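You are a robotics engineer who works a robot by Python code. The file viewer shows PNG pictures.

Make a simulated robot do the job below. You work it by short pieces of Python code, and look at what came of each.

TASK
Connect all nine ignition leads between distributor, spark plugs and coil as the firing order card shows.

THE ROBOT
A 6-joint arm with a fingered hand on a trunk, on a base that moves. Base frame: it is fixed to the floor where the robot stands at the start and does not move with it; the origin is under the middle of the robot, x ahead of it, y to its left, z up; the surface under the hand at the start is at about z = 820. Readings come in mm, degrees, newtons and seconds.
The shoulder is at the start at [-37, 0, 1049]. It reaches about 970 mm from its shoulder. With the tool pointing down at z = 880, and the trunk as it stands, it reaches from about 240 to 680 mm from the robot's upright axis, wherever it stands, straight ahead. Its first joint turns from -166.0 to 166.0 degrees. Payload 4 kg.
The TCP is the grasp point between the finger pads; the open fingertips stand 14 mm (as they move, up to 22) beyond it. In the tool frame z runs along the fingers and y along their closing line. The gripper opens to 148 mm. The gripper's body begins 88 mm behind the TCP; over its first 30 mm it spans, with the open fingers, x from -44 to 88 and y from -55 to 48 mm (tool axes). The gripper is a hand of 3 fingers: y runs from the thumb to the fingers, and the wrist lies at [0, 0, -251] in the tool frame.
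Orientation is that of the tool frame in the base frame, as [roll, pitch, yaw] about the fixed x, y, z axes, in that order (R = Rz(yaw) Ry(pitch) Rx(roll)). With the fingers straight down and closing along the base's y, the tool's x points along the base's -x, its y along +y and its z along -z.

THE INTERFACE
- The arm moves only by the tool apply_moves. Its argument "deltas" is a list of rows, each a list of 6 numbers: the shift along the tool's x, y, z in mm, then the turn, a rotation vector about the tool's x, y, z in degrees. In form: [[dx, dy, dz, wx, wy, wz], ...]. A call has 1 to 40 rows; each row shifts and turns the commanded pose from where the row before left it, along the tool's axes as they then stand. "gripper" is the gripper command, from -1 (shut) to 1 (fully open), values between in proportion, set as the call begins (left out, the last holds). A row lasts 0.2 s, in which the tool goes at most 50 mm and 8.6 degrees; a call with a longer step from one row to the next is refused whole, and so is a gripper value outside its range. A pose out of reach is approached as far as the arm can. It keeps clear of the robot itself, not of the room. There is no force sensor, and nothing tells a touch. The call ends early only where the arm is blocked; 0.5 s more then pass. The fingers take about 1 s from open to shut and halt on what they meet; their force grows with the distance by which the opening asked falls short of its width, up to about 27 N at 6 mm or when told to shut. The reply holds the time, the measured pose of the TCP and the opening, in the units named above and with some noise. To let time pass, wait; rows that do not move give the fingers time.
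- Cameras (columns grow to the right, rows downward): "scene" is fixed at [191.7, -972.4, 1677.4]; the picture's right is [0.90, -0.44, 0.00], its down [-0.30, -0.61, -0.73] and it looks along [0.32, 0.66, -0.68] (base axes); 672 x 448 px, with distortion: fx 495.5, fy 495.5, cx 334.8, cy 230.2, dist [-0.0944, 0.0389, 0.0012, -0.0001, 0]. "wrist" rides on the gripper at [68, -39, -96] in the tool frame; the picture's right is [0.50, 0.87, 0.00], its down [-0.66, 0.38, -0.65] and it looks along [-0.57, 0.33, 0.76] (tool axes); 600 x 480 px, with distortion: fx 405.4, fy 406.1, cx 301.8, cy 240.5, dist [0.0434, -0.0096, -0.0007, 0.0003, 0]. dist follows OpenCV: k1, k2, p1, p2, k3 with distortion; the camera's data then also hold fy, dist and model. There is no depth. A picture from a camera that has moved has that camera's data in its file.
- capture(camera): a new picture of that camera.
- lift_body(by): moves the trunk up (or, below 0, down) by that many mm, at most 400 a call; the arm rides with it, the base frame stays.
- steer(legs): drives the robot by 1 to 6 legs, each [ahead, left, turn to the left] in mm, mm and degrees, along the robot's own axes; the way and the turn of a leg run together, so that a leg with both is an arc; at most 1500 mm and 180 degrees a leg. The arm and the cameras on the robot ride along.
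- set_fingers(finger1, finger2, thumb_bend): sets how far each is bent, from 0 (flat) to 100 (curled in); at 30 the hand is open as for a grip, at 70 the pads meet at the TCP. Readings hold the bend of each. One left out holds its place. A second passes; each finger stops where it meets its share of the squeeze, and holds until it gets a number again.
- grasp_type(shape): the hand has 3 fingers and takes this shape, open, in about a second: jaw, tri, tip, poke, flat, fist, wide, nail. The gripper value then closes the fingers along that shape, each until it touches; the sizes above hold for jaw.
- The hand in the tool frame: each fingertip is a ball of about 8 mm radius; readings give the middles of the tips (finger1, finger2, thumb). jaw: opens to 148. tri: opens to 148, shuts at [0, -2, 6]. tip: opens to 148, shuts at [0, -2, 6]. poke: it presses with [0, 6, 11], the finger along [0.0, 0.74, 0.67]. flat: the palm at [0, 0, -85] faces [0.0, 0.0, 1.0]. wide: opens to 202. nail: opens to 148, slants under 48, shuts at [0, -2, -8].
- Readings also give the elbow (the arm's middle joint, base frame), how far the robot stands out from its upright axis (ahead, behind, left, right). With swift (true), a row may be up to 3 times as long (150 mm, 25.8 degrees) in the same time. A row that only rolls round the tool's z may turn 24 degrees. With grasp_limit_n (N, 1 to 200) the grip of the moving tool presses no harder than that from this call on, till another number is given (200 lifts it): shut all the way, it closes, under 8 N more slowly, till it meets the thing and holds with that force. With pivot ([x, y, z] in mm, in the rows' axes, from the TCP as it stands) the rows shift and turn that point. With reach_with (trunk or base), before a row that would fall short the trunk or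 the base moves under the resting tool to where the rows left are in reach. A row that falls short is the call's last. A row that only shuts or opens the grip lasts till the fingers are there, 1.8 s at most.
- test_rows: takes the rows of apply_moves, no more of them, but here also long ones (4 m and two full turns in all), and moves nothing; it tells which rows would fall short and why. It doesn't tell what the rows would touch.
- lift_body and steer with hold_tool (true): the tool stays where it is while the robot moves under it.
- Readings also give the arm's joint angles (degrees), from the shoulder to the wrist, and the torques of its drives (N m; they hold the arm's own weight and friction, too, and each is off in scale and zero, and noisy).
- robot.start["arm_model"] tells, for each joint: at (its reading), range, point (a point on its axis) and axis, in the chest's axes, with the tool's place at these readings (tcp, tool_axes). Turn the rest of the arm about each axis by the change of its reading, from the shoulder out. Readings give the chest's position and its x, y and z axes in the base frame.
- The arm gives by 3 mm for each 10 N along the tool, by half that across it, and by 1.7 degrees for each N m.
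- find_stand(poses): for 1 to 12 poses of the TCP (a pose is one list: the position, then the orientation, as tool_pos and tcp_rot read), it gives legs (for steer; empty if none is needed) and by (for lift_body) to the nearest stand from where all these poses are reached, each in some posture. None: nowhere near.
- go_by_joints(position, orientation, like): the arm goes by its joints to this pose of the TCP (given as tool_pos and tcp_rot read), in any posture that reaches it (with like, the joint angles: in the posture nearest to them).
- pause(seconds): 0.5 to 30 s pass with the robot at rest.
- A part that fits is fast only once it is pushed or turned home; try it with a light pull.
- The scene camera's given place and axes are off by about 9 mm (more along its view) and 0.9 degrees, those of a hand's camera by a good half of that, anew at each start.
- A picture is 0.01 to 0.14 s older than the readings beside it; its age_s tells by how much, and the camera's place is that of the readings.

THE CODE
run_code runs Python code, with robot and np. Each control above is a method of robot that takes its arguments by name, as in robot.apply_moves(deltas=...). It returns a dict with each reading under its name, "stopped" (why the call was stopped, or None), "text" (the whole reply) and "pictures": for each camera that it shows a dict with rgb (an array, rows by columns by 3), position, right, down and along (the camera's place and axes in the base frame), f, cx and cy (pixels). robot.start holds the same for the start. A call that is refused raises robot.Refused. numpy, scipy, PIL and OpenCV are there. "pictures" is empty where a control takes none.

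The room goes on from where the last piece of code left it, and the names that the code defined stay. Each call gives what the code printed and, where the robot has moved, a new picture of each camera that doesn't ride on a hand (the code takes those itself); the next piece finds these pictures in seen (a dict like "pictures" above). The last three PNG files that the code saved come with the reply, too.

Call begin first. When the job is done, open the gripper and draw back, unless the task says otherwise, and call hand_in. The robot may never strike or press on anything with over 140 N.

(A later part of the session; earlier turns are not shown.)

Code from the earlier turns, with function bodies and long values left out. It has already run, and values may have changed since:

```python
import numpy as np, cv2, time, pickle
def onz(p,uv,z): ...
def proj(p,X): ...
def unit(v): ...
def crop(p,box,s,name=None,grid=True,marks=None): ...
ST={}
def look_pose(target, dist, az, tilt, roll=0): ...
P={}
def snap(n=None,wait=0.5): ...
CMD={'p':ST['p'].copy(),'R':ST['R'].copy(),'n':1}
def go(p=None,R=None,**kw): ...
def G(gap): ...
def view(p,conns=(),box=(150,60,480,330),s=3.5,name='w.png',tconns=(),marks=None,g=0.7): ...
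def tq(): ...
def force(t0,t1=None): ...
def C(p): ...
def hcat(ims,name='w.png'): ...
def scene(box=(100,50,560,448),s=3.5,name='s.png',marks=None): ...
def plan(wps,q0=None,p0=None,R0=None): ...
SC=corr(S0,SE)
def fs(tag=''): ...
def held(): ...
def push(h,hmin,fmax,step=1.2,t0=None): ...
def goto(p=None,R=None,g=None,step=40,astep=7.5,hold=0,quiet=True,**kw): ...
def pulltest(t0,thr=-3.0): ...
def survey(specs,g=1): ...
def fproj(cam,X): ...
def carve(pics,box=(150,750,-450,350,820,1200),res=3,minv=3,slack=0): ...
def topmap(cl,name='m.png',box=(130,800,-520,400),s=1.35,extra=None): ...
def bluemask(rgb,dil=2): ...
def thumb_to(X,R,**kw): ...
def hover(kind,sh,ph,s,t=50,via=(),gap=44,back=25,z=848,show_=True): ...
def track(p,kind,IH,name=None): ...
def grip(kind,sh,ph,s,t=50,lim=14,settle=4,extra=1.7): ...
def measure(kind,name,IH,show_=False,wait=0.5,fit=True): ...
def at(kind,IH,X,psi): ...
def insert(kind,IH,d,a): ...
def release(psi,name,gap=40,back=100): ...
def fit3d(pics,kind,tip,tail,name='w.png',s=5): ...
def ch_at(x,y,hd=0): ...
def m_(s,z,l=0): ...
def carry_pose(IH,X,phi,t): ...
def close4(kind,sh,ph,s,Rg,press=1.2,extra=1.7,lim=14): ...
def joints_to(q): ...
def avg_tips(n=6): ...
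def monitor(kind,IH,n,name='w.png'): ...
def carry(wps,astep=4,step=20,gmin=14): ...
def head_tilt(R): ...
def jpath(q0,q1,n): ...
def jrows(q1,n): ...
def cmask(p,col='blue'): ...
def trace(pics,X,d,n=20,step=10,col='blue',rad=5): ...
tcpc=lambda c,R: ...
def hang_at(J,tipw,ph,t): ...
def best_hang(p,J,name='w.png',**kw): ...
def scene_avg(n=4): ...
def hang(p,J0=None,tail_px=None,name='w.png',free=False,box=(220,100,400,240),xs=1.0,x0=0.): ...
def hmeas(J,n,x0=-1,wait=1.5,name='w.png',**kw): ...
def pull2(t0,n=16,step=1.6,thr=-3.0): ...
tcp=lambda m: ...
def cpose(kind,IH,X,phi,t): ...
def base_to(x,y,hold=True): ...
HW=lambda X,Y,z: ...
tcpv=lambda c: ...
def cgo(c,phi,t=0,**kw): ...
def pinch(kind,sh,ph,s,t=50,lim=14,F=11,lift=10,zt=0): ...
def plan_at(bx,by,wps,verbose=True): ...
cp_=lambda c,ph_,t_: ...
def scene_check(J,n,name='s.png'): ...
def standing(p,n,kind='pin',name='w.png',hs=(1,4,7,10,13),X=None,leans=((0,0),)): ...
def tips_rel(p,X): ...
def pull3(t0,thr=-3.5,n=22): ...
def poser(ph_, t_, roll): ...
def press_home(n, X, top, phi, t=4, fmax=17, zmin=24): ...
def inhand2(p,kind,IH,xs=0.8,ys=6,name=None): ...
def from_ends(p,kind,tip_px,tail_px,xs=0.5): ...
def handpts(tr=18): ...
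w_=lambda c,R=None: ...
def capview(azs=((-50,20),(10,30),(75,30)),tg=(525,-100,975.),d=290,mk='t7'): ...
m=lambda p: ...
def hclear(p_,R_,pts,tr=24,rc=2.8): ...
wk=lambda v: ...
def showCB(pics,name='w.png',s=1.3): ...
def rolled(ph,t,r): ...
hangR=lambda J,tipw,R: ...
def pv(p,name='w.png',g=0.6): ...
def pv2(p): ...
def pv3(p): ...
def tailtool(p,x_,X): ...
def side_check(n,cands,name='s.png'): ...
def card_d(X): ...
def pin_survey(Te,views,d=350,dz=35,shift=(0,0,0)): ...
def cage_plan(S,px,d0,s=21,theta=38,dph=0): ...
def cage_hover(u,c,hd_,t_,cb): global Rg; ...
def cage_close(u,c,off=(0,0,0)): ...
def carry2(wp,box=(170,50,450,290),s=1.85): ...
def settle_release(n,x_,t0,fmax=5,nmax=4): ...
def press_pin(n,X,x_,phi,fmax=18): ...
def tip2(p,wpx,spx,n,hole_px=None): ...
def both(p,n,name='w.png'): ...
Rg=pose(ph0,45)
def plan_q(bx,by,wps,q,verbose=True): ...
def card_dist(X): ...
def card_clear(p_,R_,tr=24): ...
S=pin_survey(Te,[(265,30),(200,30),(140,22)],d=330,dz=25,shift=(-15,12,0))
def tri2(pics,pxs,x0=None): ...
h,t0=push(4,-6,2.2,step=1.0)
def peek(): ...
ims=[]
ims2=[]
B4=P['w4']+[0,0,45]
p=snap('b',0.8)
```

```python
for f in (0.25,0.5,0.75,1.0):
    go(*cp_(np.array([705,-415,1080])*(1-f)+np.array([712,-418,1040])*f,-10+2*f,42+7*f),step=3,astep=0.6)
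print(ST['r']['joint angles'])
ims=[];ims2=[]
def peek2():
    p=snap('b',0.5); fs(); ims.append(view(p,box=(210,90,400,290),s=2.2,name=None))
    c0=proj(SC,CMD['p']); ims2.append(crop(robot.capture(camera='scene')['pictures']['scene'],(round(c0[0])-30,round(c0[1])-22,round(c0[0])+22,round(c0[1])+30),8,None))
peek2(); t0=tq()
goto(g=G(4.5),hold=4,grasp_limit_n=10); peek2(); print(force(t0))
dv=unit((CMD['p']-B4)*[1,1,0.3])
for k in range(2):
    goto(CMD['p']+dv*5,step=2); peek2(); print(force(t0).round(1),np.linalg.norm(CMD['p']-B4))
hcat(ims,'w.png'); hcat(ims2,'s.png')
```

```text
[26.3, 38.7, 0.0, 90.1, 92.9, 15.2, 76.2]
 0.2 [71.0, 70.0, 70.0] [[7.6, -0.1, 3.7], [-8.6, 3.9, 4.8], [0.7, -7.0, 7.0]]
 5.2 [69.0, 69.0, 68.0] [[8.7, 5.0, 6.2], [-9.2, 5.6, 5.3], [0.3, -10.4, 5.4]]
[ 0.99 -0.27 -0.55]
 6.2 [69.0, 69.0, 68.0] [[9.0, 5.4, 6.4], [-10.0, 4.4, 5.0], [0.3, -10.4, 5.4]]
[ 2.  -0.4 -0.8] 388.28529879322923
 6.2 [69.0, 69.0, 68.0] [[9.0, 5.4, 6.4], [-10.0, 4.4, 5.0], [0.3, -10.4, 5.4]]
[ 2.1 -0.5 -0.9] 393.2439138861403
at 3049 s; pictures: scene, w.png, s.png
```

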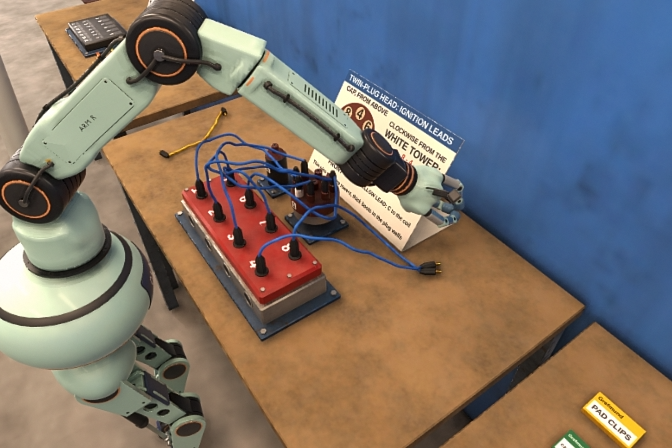

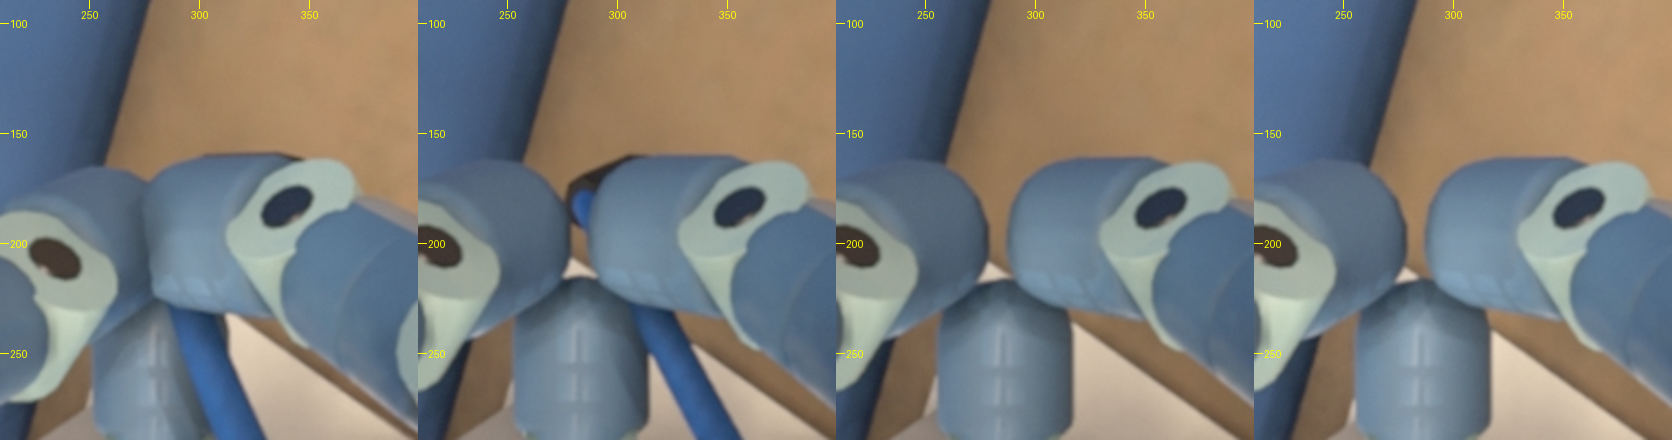

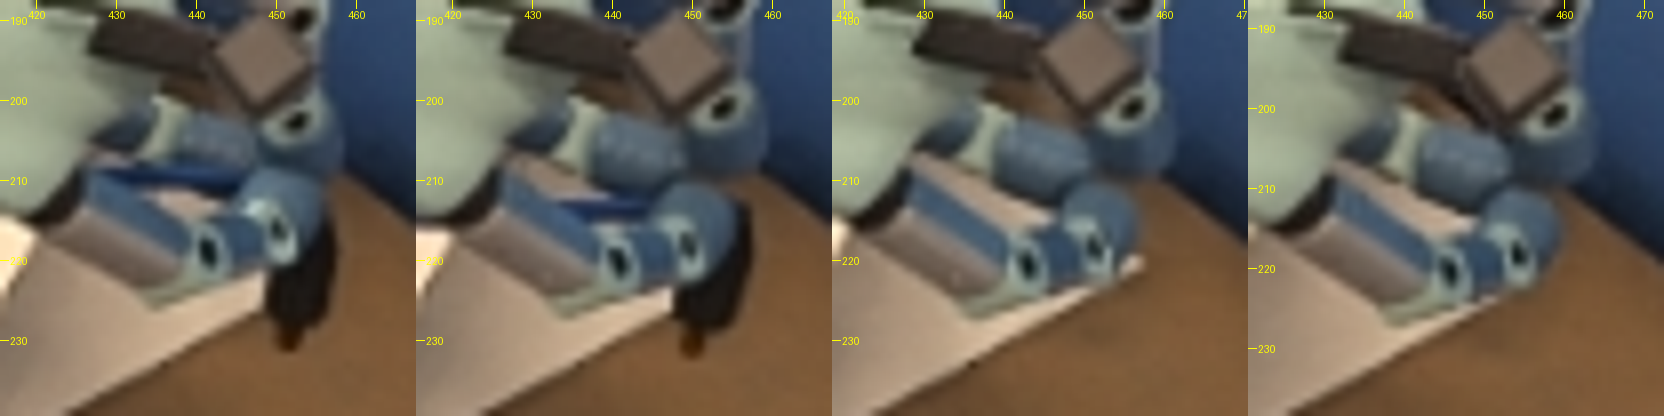

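```python
for f in (0.75,0.5,0.25,0):
    go(*cp_(np.array([705,-425,1090])*(1-f)+np.array([722,-421,1045])*f,-10+2*f,40+9*f),step=6,astep=1)
go(*cp_((690,-450,1080),0,15),step=15,astep=3,g=G(120),grasp_limit_n=200)
Te=np.array([700,-380,829.])
W=[look_pose(Te+[-15,5,25],330,az,t_) for az,t_ in [(130,22),(95,38),(165,15)]]
for w in W: print(w[0],'card %.0f'%card_clear(*w,tr=68))
s=scene((240,160,480,320),5,'s.png')
```

```text
[ 736.81 -436.5  1043.81] card 122
[ 696.46 -504.11 1014.29] card 150
[ 739.8  -389.51 1052.19] card 49
at 3056 s; pictures: scene, s.png
```

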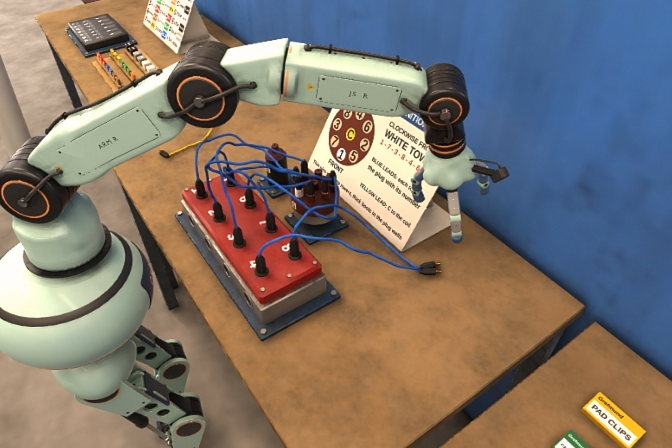

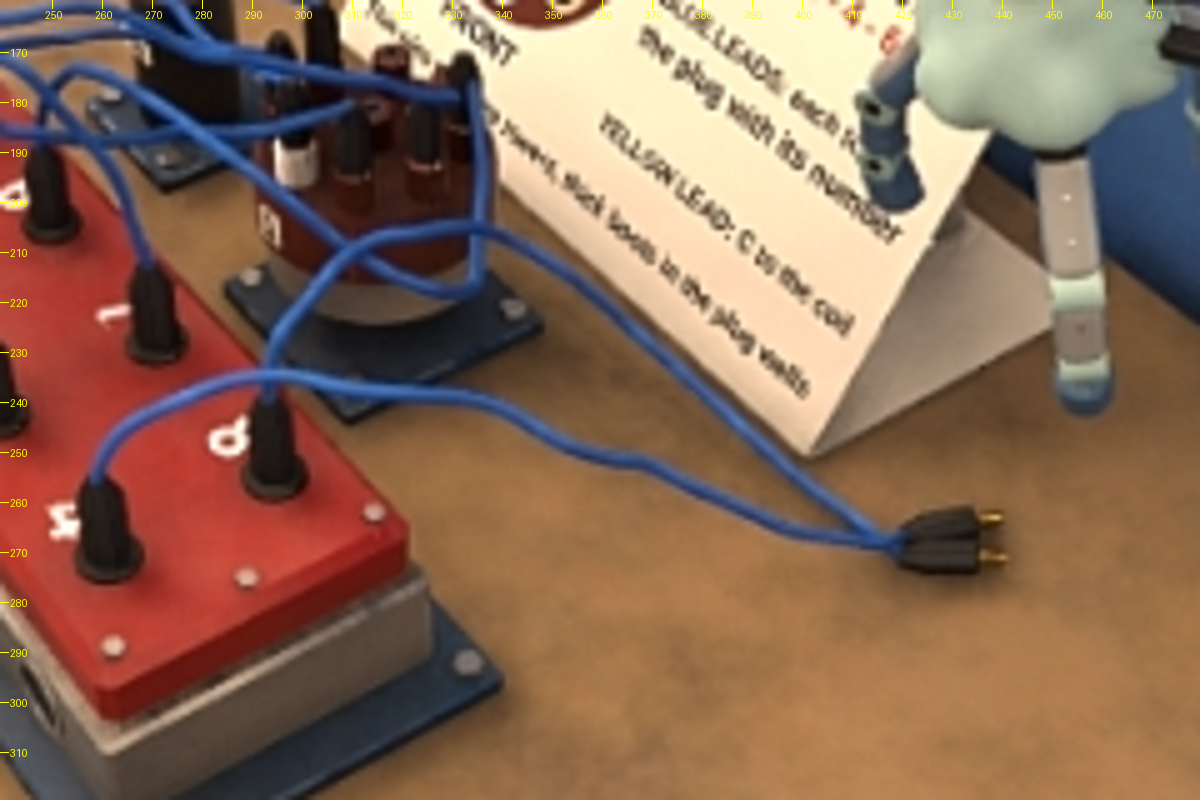

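```python
S=pin_survey(Te,[(130,22),(128,42),(175,14)],d=320,dz=25,shift=(-15,5,0))
hcat([view(s_,box=(180,120,420,400),s=2.6,name=None) for s_ in S],'w.png')
```

```text
path: margin -999 jump 27 min|q5| 83 end [ 24.  78.   0.   5.   2.  93. 148.]
Traceback (most recent call last):
  File "code398", line 1, in <module>
    S=pin_survey(Te,[(130,22),(128,42),(175,14)],d=320,dz=25,shift=(-15,5,0))
  File "code314", line 6, in pin_survey
    for az,t_ in views: go(*look_pose(Te+[0,0,dz]+np.array(shift),d,az,t_),astep=6,step=25,g=G(120)); S.append(snap('sv',0.6))
                        ~~^^^^^^^^^^^^^^^^^^^^^^^^^^^^^^^^^^^^^^^^^^^^^^^^^^^^^^^^^^^^^^^^^^^^^^^^^^
  File "code15", line 14, in go
    if not ok: raise RuntimeError('path not ok')
               ^^^^^^^^^^^^^^^^^^^^^^^^^^^^^^^^^
RuntimeError: path not ok
at 3057 s; pictures: scene
```

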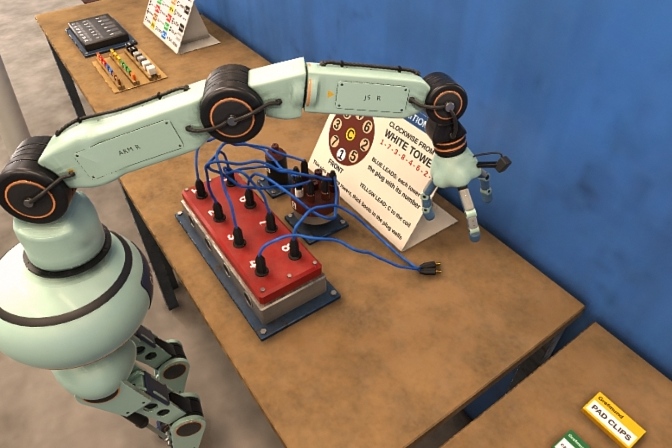

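```python
S=[snap('sv',0.6)]
cands=[(170,10),(220,12),(250,22),(290,28),(330,25),(380,28),(410,30)]
W=[look_pose(Te+[-15,5,25],340,az,t_) for az,t_ in cands]
for c_,w in zip(cands,W): print(c_,w[0],'card %.0f'%card_clear(*w,tr=68))
plan(W)
view(S[0],box=(200,130,400,380),s=4,name='w.png')
```

```text
(170, 10) [ 725.34 -381.95 1066.23] card 65
(220, 12) [ 721.91 -343.82 1064.67] card 84
(250, 22) [ 713.63 -295.86 1053.08] card 25
(290, 28) [ 649.1  -276.85 1043.19] card 86
(330, 25) [ 603.11 -327.91 1048.4 ] card 132
(380, 28) [ 586.85 -410.9  1043.19] card 143
(410, 30) [ 613.74 -460.17 1039.43] card 150
path: margin 23 jump 11 min|q5| 34 end [ 21.  41.   0.  71.  12.  34. 101.]
path: margin 49 jump 8 min|q5| 35 end [25. 51.  0. 51. 31. 64. 44.]
path: margin 26 jump 5 min|q5| 67 end [19. 62.  0. 28. 20. 85. 29.]
path: margin 29 jump 5 min|q5| 83 end [16. 52.  0. 49. 12. 83. -9.]
path: margin 23 jump 5 min|q5| 84 end [ 19.  53.   0.  47.   4.  92. -50.]
path: margin 23 jump 5 min|q5| 83 end [  22.   50.    0.   52.   -7.   83. -101.]
path: margin 32 jump 5 min|q5| 80 end [  24.   55.    0.   44.   -9.   80. -133.]
at 3058 s; pictures: scene, w.png
```

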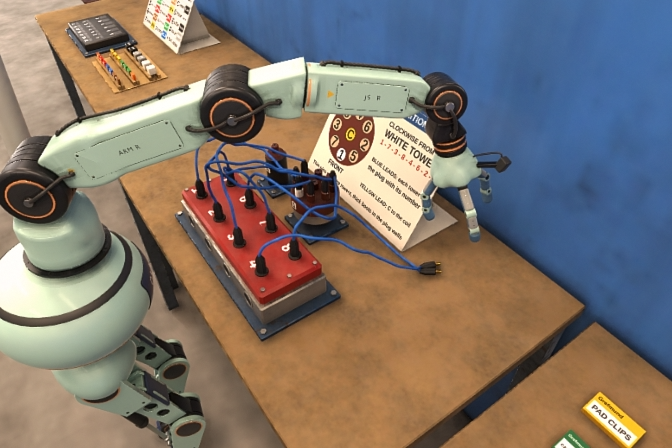

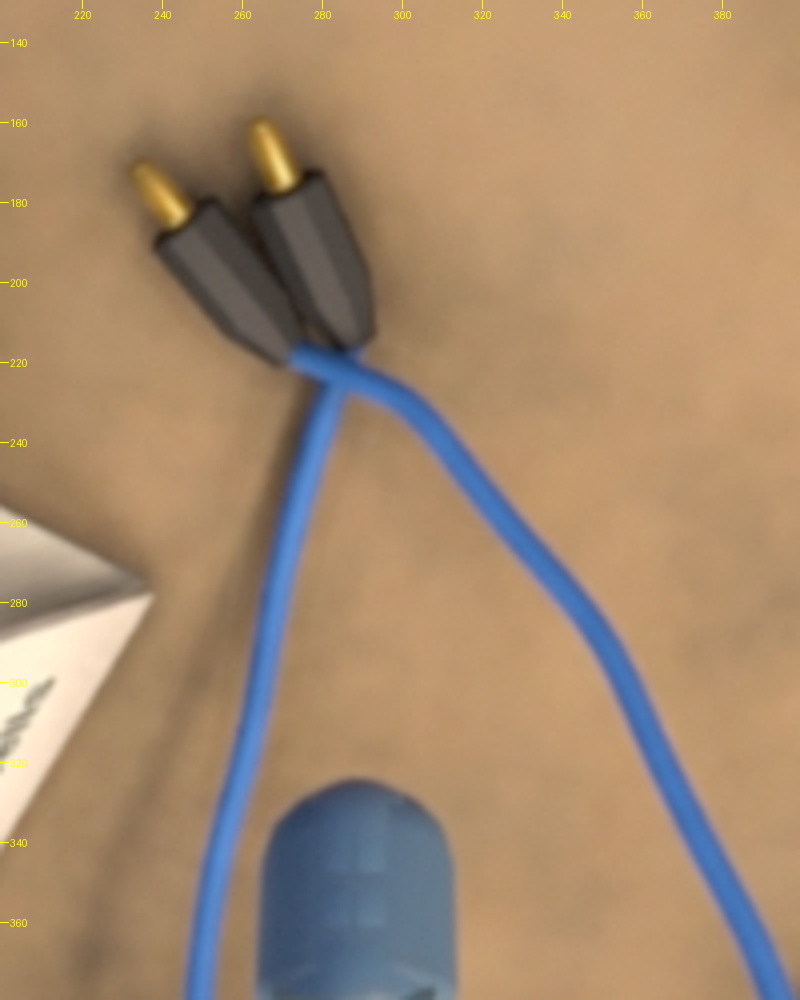

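```python
W=[look_pose(Te+[-15,5,25],370,az,t_) for az,t_ in [(170,10),(215,12),(260,16),(300,27)]]
print([round(card_clear(*w,tr=68)) for w in W])
for i,w in enumerate(W):
    go(*w,astep=6,step=25)
    if i in (1,3): S.append(snap('sv',0.6))
ims=[]
for s_ in S:
    c_=proj(C(s_),Te); ims.append(view(s_,box=(round(c_[0])-80,round(c_[1])-80,round(c_[0])+80,round(c_[1])+80),s=3.6,name=None))
hcat(ims,'w.png')
```

```text
[75, 96, 62, 127]
path: margin -999 jump 10 min|q5| 67 end [22. 67.  0. 15. 26. 99. 21.]
Traceback (most recent call last):
  File "code400", line 4, in <module>
    go(*w,astep=6,step=25)
    ~~^^^^^^^^^^^^^^^^^^^^
  File "code15", line 14, in go
    if not ok: raise RuntimeError('path not ok')
               ^^^^^^^^^^^^^^^^^^^^^^^^^^^^^^^^^
RuntimeError: path not ok
at 3063 s; pictures: scene
```

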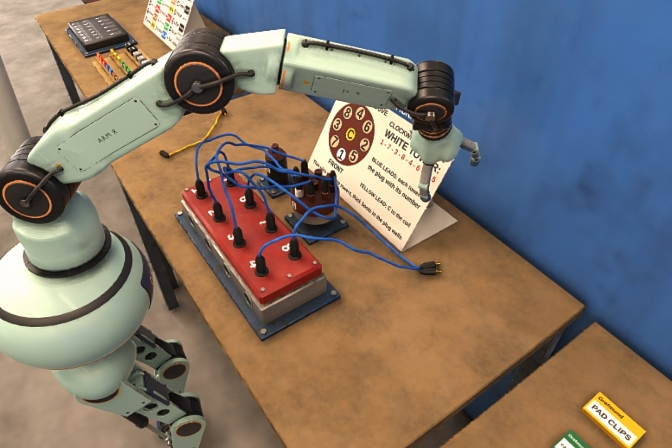

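```python
wm=(W[2][0]+[-60,0,0],W[2][1]); w3=(W[3][0]+[-10,0,0],W[3][1])
ok,q=plan([wm,w3])
if ok:
    go(*wm,astep=6,step=25); go(*w3,astep=6,step=25); S.append(snap('sv',0.6))
ims=[]
for s_ in S:
    c_=proj(C(s_),Te); ims.append(view(s_,box=(round(c_[0])-80,round(c_[1])-80,round(c_[0])+80,round(c_[1])+80),s=3.6,name=None))
hcat(ims,'w.png')
```

```text
path: margin 33 jump 5 min|q5| 66 end [24. 47.  0. 55. 26. 82. 10.]
path: margin 30 jump 4 min|q5| 83 end [ 16.  46.   0.  55.  11.  84. -19.]
at 3067 s; pictures: scene, w.png
```

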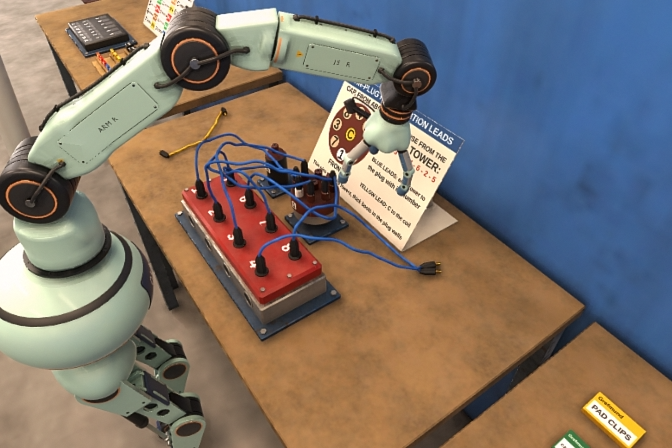

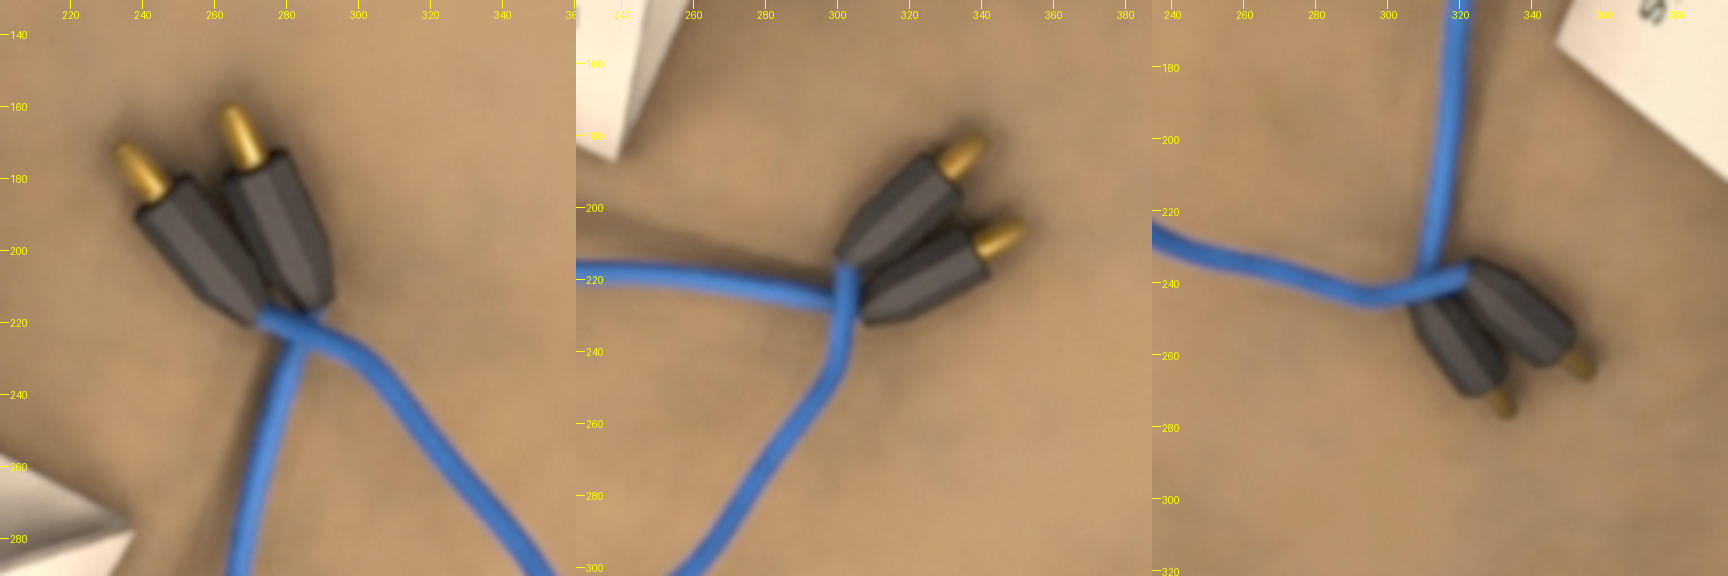

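```python
T4,e=tri2(S,[(272.5,218.5),(302,215.5),(322,238)]); K4,e2=tri2(S,[(301,230),(300.5,244),(295,243.5)]); print(T4,e,K4,e2,np.linalg.norm(K4-T4),unit(T4-K4))
cb4=trace(S,K4,(-0.85,0.0,0.45),n=16); print(np.round(cb4))
T8,e=tri2(S,[(288,217),(307,228),(310,243)]); print(T8,e)
cb8=trace(S,T8+[-9,8,3],(-0.7,0.6,0.3),n=16); print(np.round(cb8))
hcat([view(s_,box=(100,100,480,460),s=1.6,name=None,marks=[tuple(proj(C(s_),x)) for x in list(cb4)+list(cb8)]) for s_ in S],'w.png')
```

```text
[ 702.74 -371.09  832.13] 0.8 [ 681.13 -383.08  844.95] 1.2 27.842769846934864 [ 0.78  0.43 -0.46]
[[ 681. -383.  845.]
 [ 673. -383.  851.]
 [ 664. -382.  856.]
 [ 655. -381.  861.]
 [ 647. -380.  866.]
 [ 639. -380.  872.]
 [ 631. -379.  877.]
 [ 623. -377.  883.]
 [ 615. -374.  889.]
 [ 608. -371.  896.]
 [ 600. -368.  901.]
 [ 592. -366.  907.]
 [ 585. -364.  914.]
 [ 577. -360.  919.]
 [ 570. -357.  926.]
 [ 562. -358.  933.]
 [ 554. -360.  938.]]
[ 694.96 -381.05  834.15] 1.3
[[ 686. -373.  837.]]
at 3067 s; pictures: w.png
```

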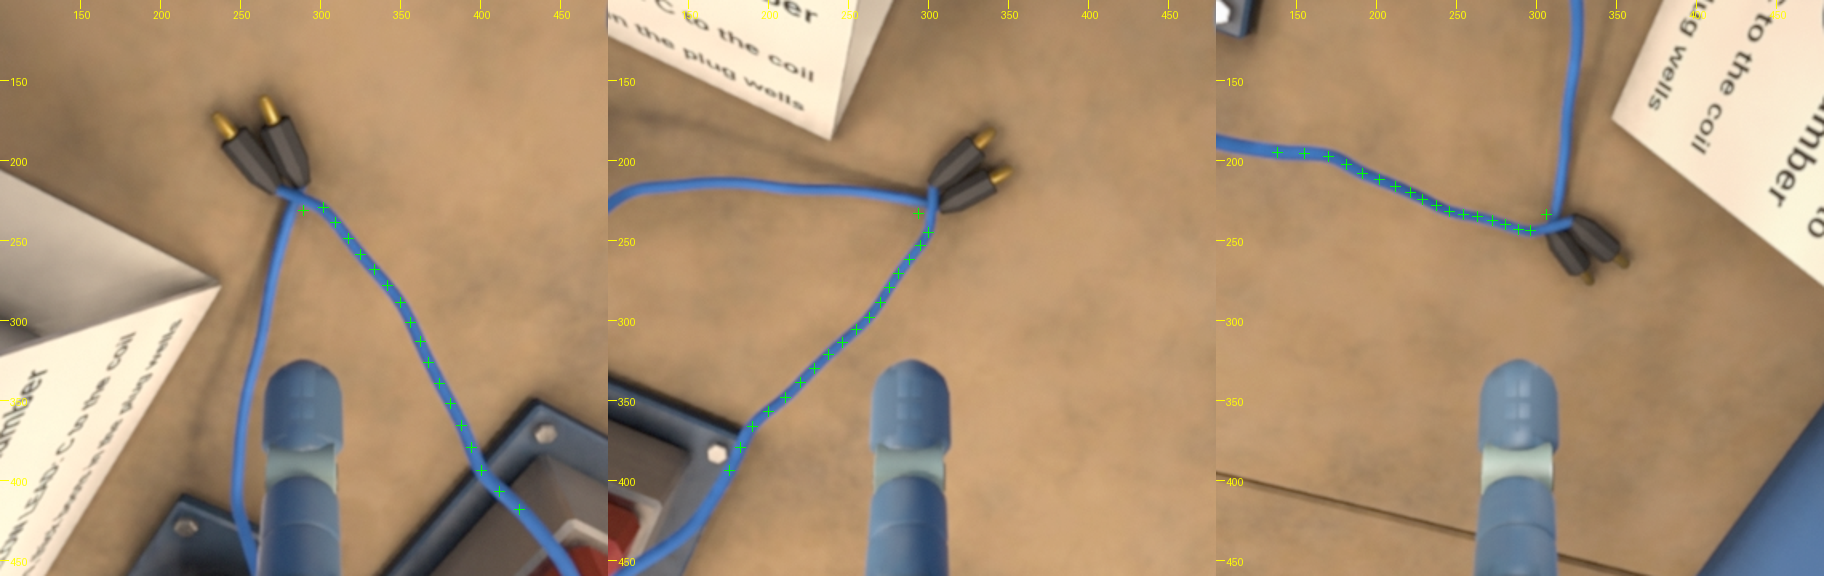

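```python
cb8=trace(S,T8,(-0.3,0.85,0.4),n=18); print(np.round(cb8[::2]))
c=(cb4[3]+cb4[4])/2; u=unit(cb4[2]-cb4[5]); hd=-4; t=20
print(c,u, 'clear 8:',[round(hclear(*cp_(c-u*k,hd,t),cb8,23)) for k in (0,20,30)])
go(*cp_((620,-390,1100),90,5),astep=6,step=25,g=G(60)); go(*cp_((620,-385,1080),5,15),astep=6,step=25,g=G(30))
pA=cage_hover(u,c,hd,t,cb4)
```

```text
[[ 695. -381.  834.]
 [ 693. -368.  851.]
 [ 689. -359.  869.]
 [ 685. -351.  887.]
 [ 680. -343.  905.]
 [ 671. -338.  923.]
 [ 659. -339.  939.]]
[ 651.09 -380.68  863.13] [ 0.84 -0.06 -0.53] clear 8: [9, 24, 30]
path: margin 23 jump 7 min|q5| 34 end [ 24.  37.   0.  87.  15.  34. 149.]
path: margin 25 jump 3 min|q5| 25 end [ 24.  45.   0.  89.  20.  25. 143.]
path: margin 29 jump 2 min|q5| 23 end [ 23.  50.   0.  86.  22.  23. 142.]
path: margin 28 jump 2 min|q5| 23 end [ 23.  53.   0.  82.  20.  24. 144.]
[-0.   -0.61  0.79] [141, 103, 84, 69] [70, 5, 6, 5]
at 3080 s; pictures: scene, w.png
```

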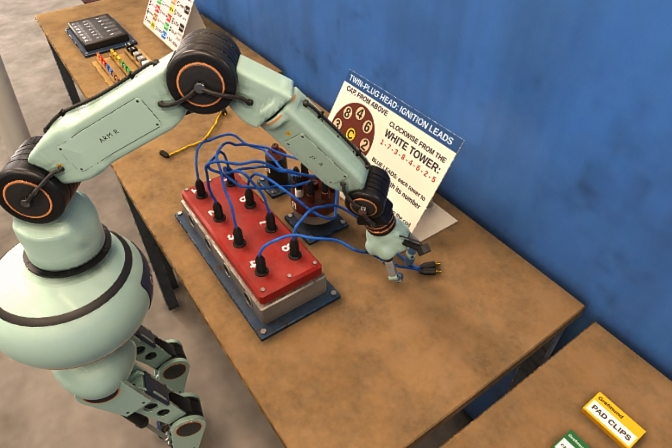

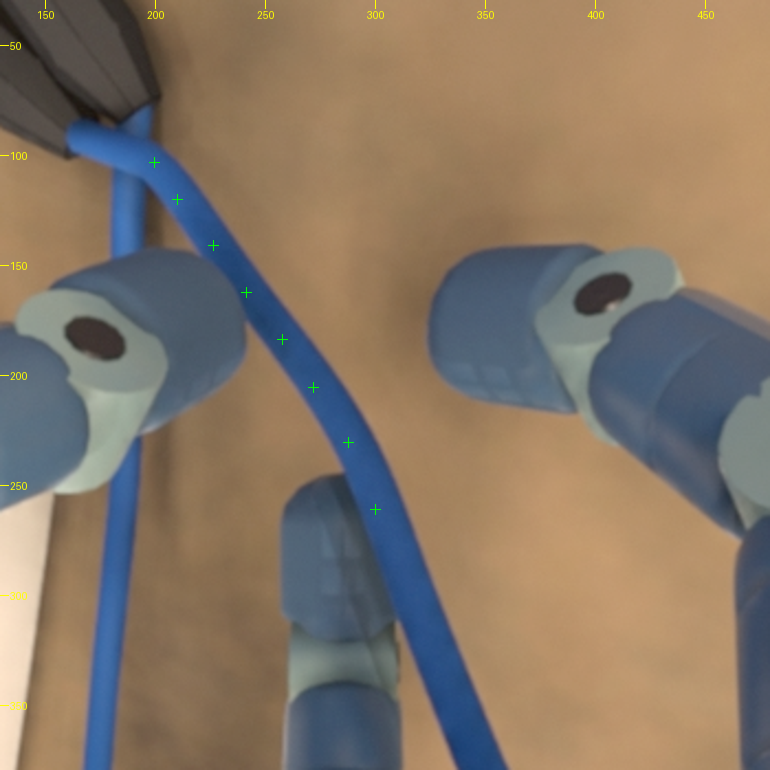

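```python
c=c-u*8
off=Rg@np.array([0.7,1.1,0])
goto(tcpc(c+off,Rg),g=G(22),step=4,hold=1)
goto(g=-1,hold=5,grasp_limit_n=8); fs()
goto(CMD['p']+[-4,0,30],step=4); goto(CMD['p']+[-8,-5,45],step=5)
p=snap('b',1.0); view(p,box=(100,0,450,330),s=2.4,name='w.png'); s=scene((300,160,500,330),5,'s.png')
```

```text
13.8 [70.0, 70.0, 66.0] [[8.9, 3.5, 3.9], [-9.0, 4.3, 3.9], [-0.1, -10.6, 3.7]]
at 3088 s; pictures: scene, w.png, s.png
```

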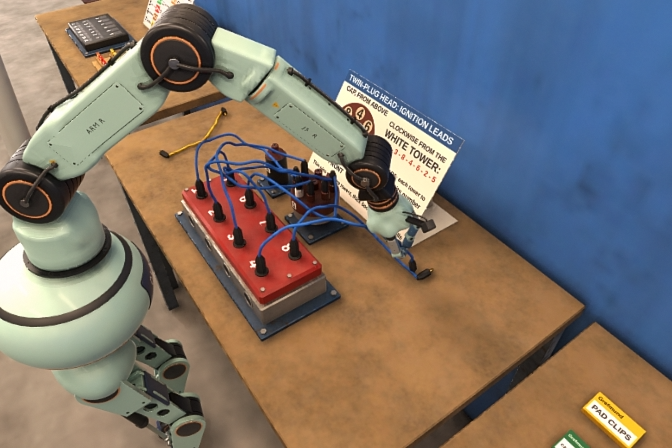

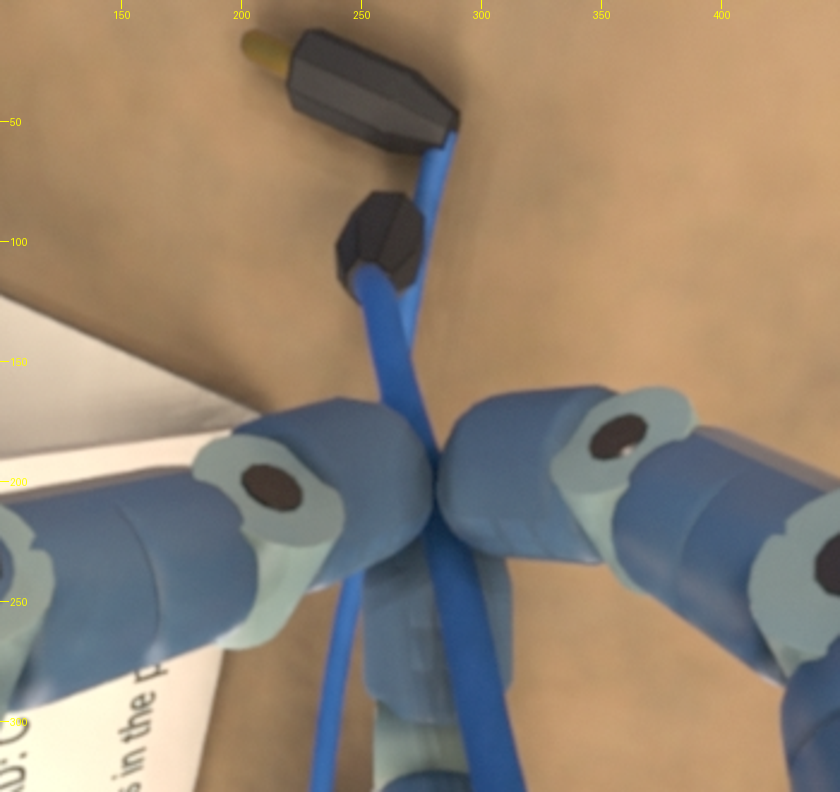

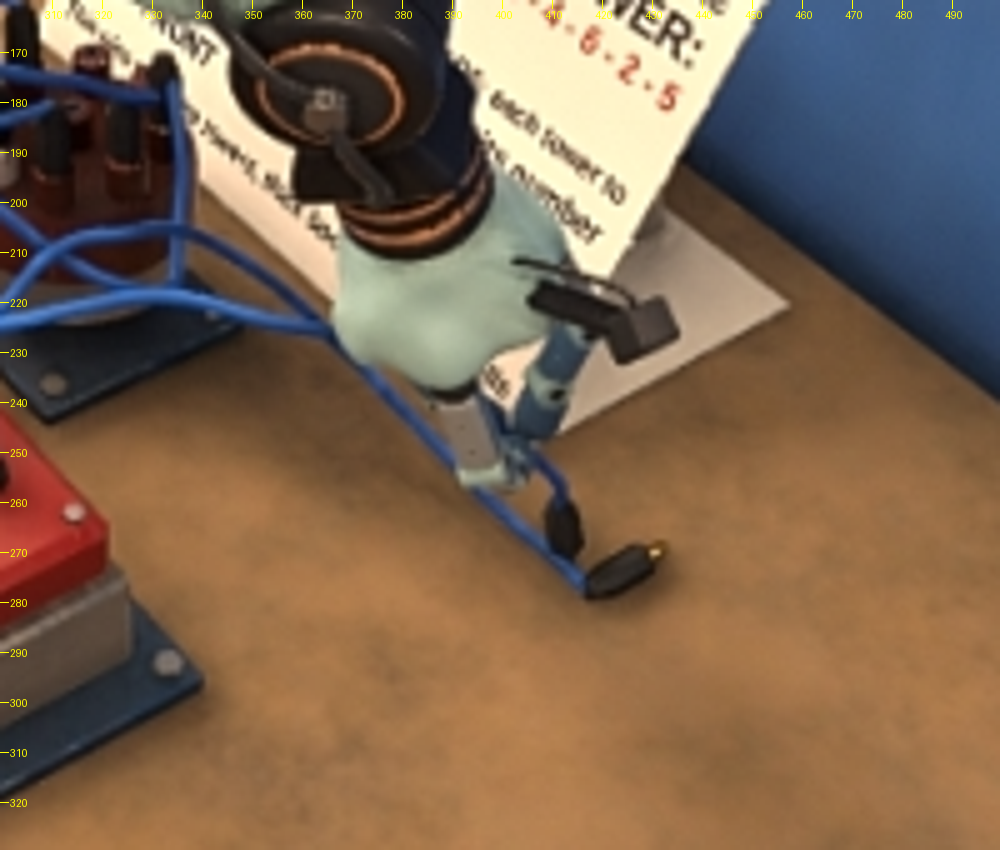

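```python
go(*cp_((630,-390,985),-4,20),step=6); go(*cp_((610,-465,985),-15,20),step=8,astep=2)
go(*cp_((618,-468,925),-15,20),step=5); go(*cp_((600,-460,897),-15,20),step=4); go(*cp_((588,-453,878),-15,20),step=4)
p=snap('b',0.6); I0=view(p,box=(100,0,450,330),s=2,name=None)
goto(g=G(30),hold=4,grasp_limit_n=200); p=snap('b',0.6); I1=view(p,box=(100,0,450,330),s=2,name=None)
goto(CMD['p']+[-10,4,40],step=6); go(CMD['p']+[0,0,110],step=15)
hcat([I0,I1]); s=scene((250,180,480,350),5,'s.png')
```

```text
at 3106 s; pictures: scene, w.png, s.png
```

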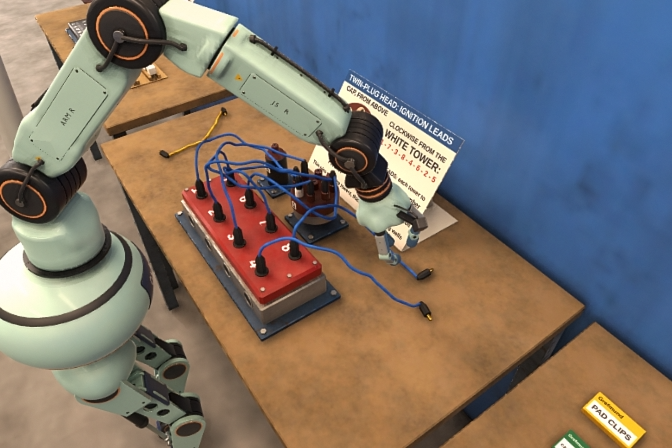

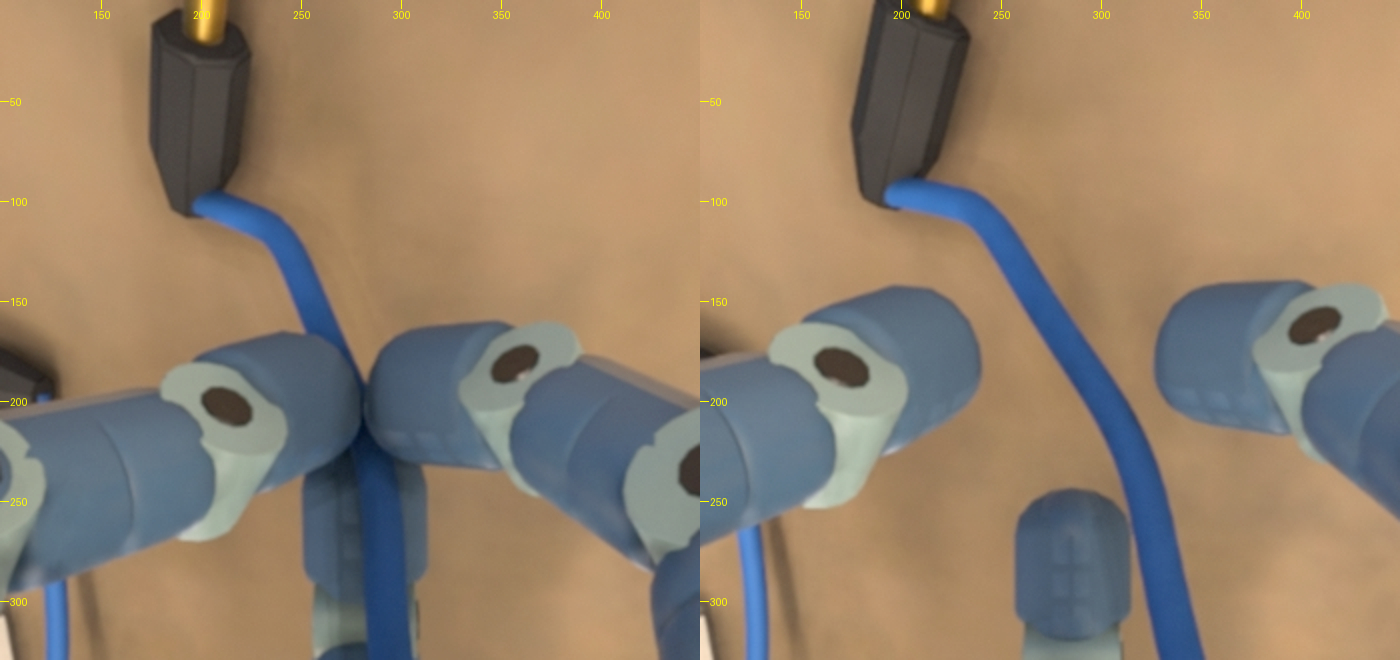

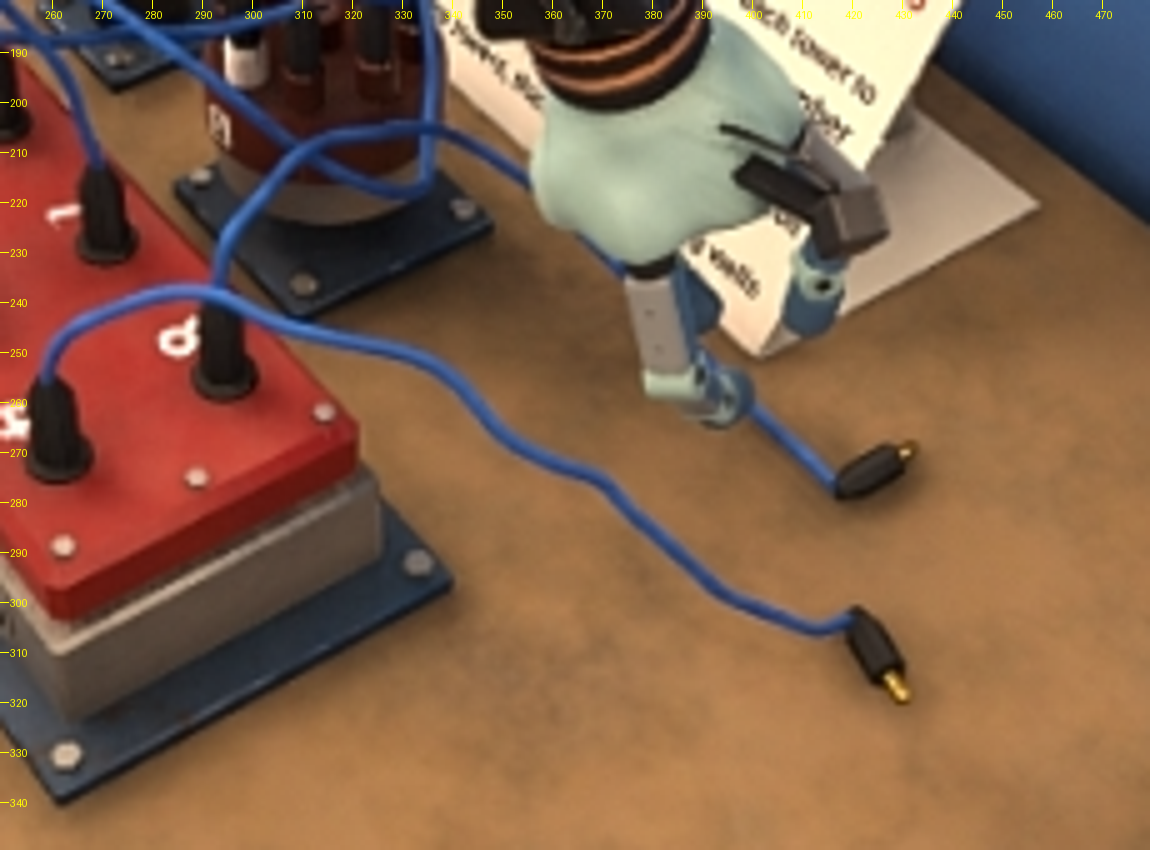

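```python
Te=onz(SC,(419,304),831); print(Te)
W=[look_pose(Te+[-15,5,15],310,az,t_) for az,t_ in [(130,28),(210,12),(290,32)]]
print([round(card_clear(*w,tr=68)) for w in W],[w[0] for w in W]); ok,q=plan(W)
if ok: S=pin_survey(Te,[(130,28),(210,12),(290,32)],d=310,dz=15,shift=(-15,5,0))
```

```text
[ 643.69 -463.57  831.  ]
Traceback (most recent call last):
  File "code406", line 3, in <module>
    print([round(card_clear(*w,tr=68)) for w in W],[w[0] for w in W]); ok,q=plan(W)
                 ~~~~~~~~~~^^^^^^^^^^
  File "code366", line 8, in card_clear
    def card_clear(p_,R_,tr=24): return min(card_dist(p_+R_@x)-r for x,r in handpts(tr))
                                        ~~~^^^^^^^^^^^^^^^^^^^^^^^^^^^^^^^^^^^^^^^^^^^^^
  File "code366", line 8, in <genexpr>
    def card_clear(p_,R_,tr=24): return min(card_dist(p_+R_@x)-r for x,r in handpts(tr))
                                            ~~~~~~~~~^^^^^^^^^
  File "code366", line 7, in card_dist
    v=X-A_; Q=A_+e1*np.clip(v@e1,0,np.linalg.norm(B_-A_))+e2*np.clip(v@e2,0,CH); return np.linalg.norm(X-Q)
                                                                     ~^~~
ValueError: matmul: Input operand 1 does not have enough dimensions (has 0, gufunc core with signature (n?,k),(k,m?)->(n?,m?) requires 1)
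at 3106 s; pictures: none, as the robot has not moved
```

```python
def card_dist(X,_A=np.array([690,-306,820.]),_B=np.array([622,112,820.])):
    a=unit(_B-_A); b=np.array([a[1],-a[0],0])*0.5+[0,0,0.866]; v=np.array(X)-_A
    return np.linalg.norm(v-a*np.clip(v@a,0,np.linalg.norm(_B-_A))-b*np.clip(v@b,0,310))
W=[look_pose(Te+[-15,5,15],310,az,t_) for az,t_ in [(130,28),(210,12),(290,32)]]
print([round(card_clear(*w,tr=68)) for w in W],[w[0] for w in W]); ok,q=plan(W)
if ok: S=pin_survey(Te,[(130,28),(210,12),(290,32)],d=310,dz=15,shift=(-15,5,0))
```

```text
[207, 142, 123] [array([ 686.94, -527.74, 1008.7 ]), array([ 665.05, -437.39, 1027.32]), array([ 593.8, -363.2, 1002. ])]
path: margin 10 jump 33 min|q5| 40 end [ 29.  73.   0.  12.  -3.  79. 142.]
path: margin 28 jump 18 min|q5| 49 end [33. 49.  0. 63. 35. 56. 39.]
path: margin 44 jump 4 min|q5| 58 end [ 24.  47.   0.  65.   9.  70. -17.]
at 3106 s; pictures: none, as the robot has not moved
```

```python
S=pin_survey(Te,[(130,19),(210,12),(290,28)],d=345,dz=15,shift=(-15,5,0))
```

```text
at 3115 s; pictures: scene, w.png
```

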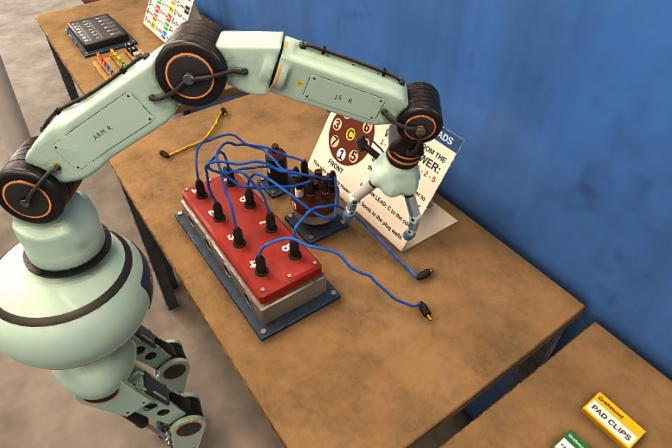

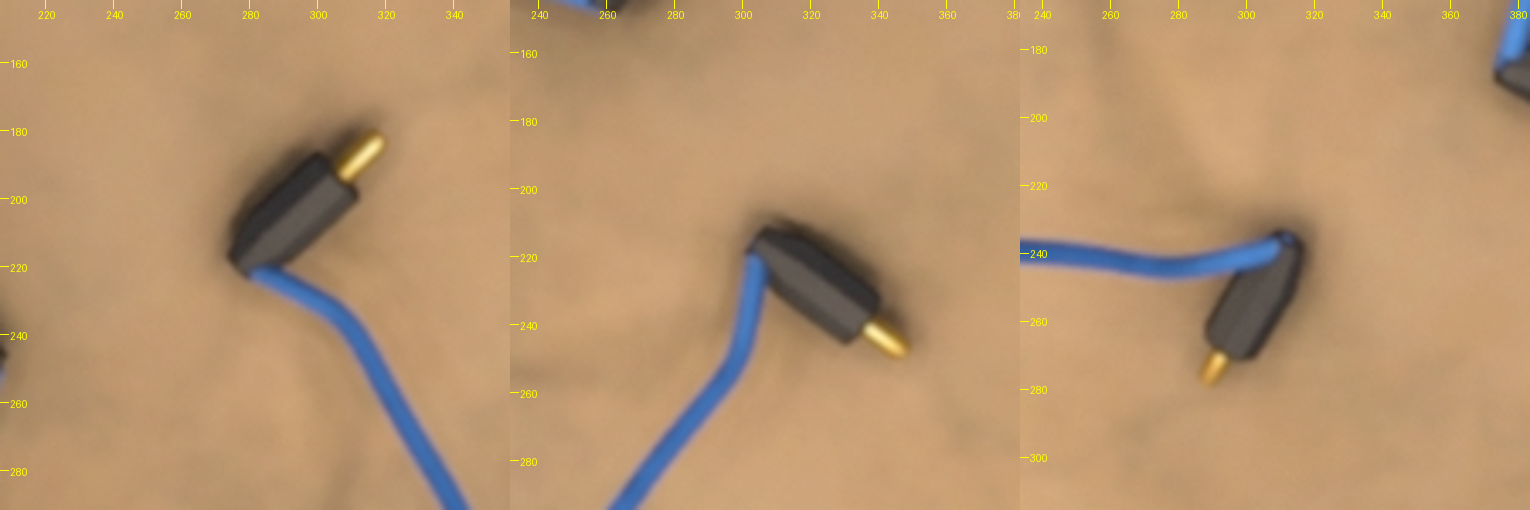

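```python
T4,e_=tri2(S,[(279,219.5),(304.5,216),(311.5,237)]); K4,e2_=tri2(S,[(306,234),(299.5,249),(282,244)]); print(T4,e_,K4,e2_,np.linalg.norm(K4-T4),unit(T4-K4))
cb4=trace(S,K4,(-0.85,0.2,0.45),n=12); print(np.round(cb4))
G4,e_=tri2(S,[(319,182.5),(348.5,249),(288,278)]); print('gold tip',G4,e_)
hcat([view(s_,box=(220,160,380,320),s=3.4,name=None,marks=[tuple(proj(C(s_),x)) for x in list(cb4)+[T4]]) for s_ in S],'w.png')
```

```text
[ 645.03 -460.03  829.42] 0.8 [ 620.99 -468.6   843.23] 0.5 29.01123901138208 [ 0.83  0.3  -0.48]
[[ 621. -469.  843.]
 [ 613. -468.  849.]
 [ 606. -465.  856.]
 [ 598. -463.  862.]
 [ 590. -461.  868.]
 [ 583. -460.  875.]
 [ 576. -458.  882.]
 [ 569. -454.  889.]
 [ 564. -450.  897.]
 [ 559. -447.  905.]
 [ 553. -443.  912.]
 [ 548. -439.  920.]
 [ 542. -435.  926.]]
gold tip [ 639.5  -507.32  830.87] 0.9
at 3115 s; pictures: w.png
```

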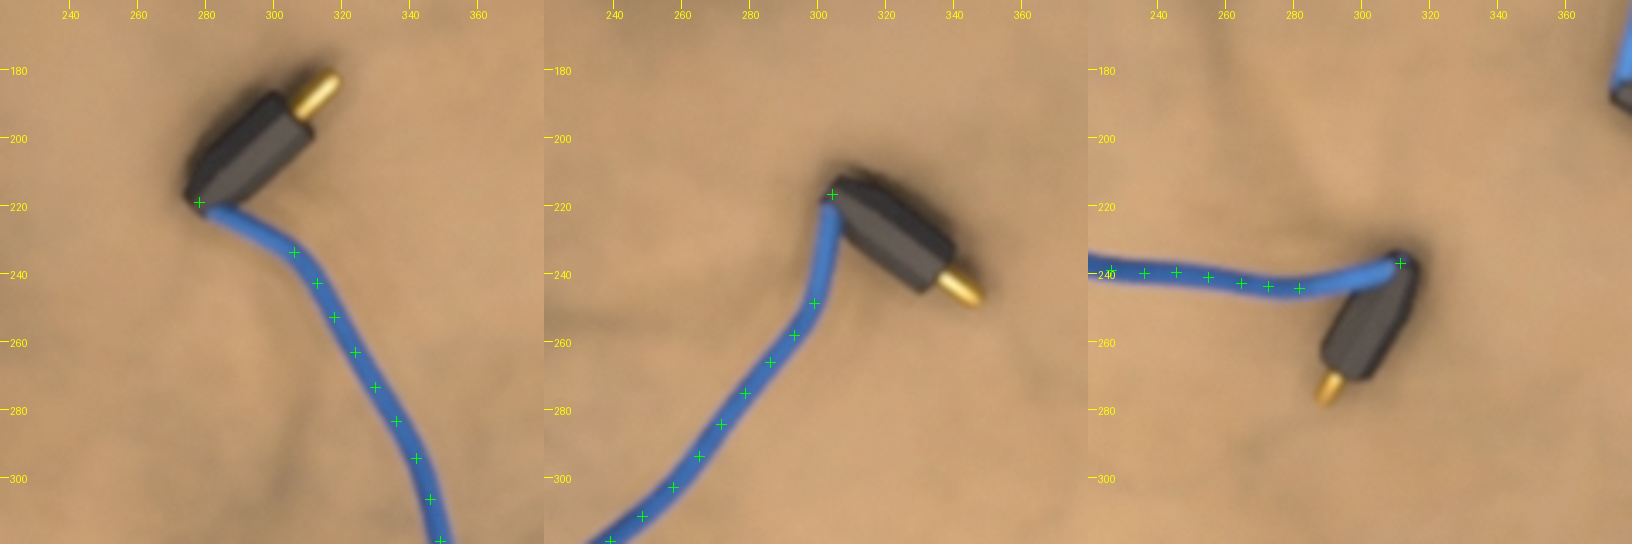

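```python
u=unit(T4-K4); c=T4-15.5*u; cb=np.array([T4,T4-10*u,T4-20*u]+list(cb4)); hd=12; t=22
go(*cp_((600,-450,1080),90,5),astep=6,step=25,g=G(60)); go(*cp_((600,-470,1050),15,18),astep=6,step=25,g=G(30))
pA=cage_hover(u,c,hd,t,cb)
```

```text
path: margin 54 jump 4 min|q5| 42 end [ 35.  45.   0.  78.  29.  42. 113.]
path: margin 61 jump 3 min|q5| 34 end [ 35.  53.   0.  78.  34.  34. 107.]
path: margin 60 jump 2 min|q5| 32 end [ 34.  58.   0.  75.  35.  32. 106.]
path: margin 58 jump 2 min|q5| 33 end [ 33.  60.   0.  72.  34.  33. 108.]
[-0.12 -0.63  0.77] [203, 175, 161, 146] [50, -5, -7, 2]
at 3127 s; pictures: scene, w.png
```

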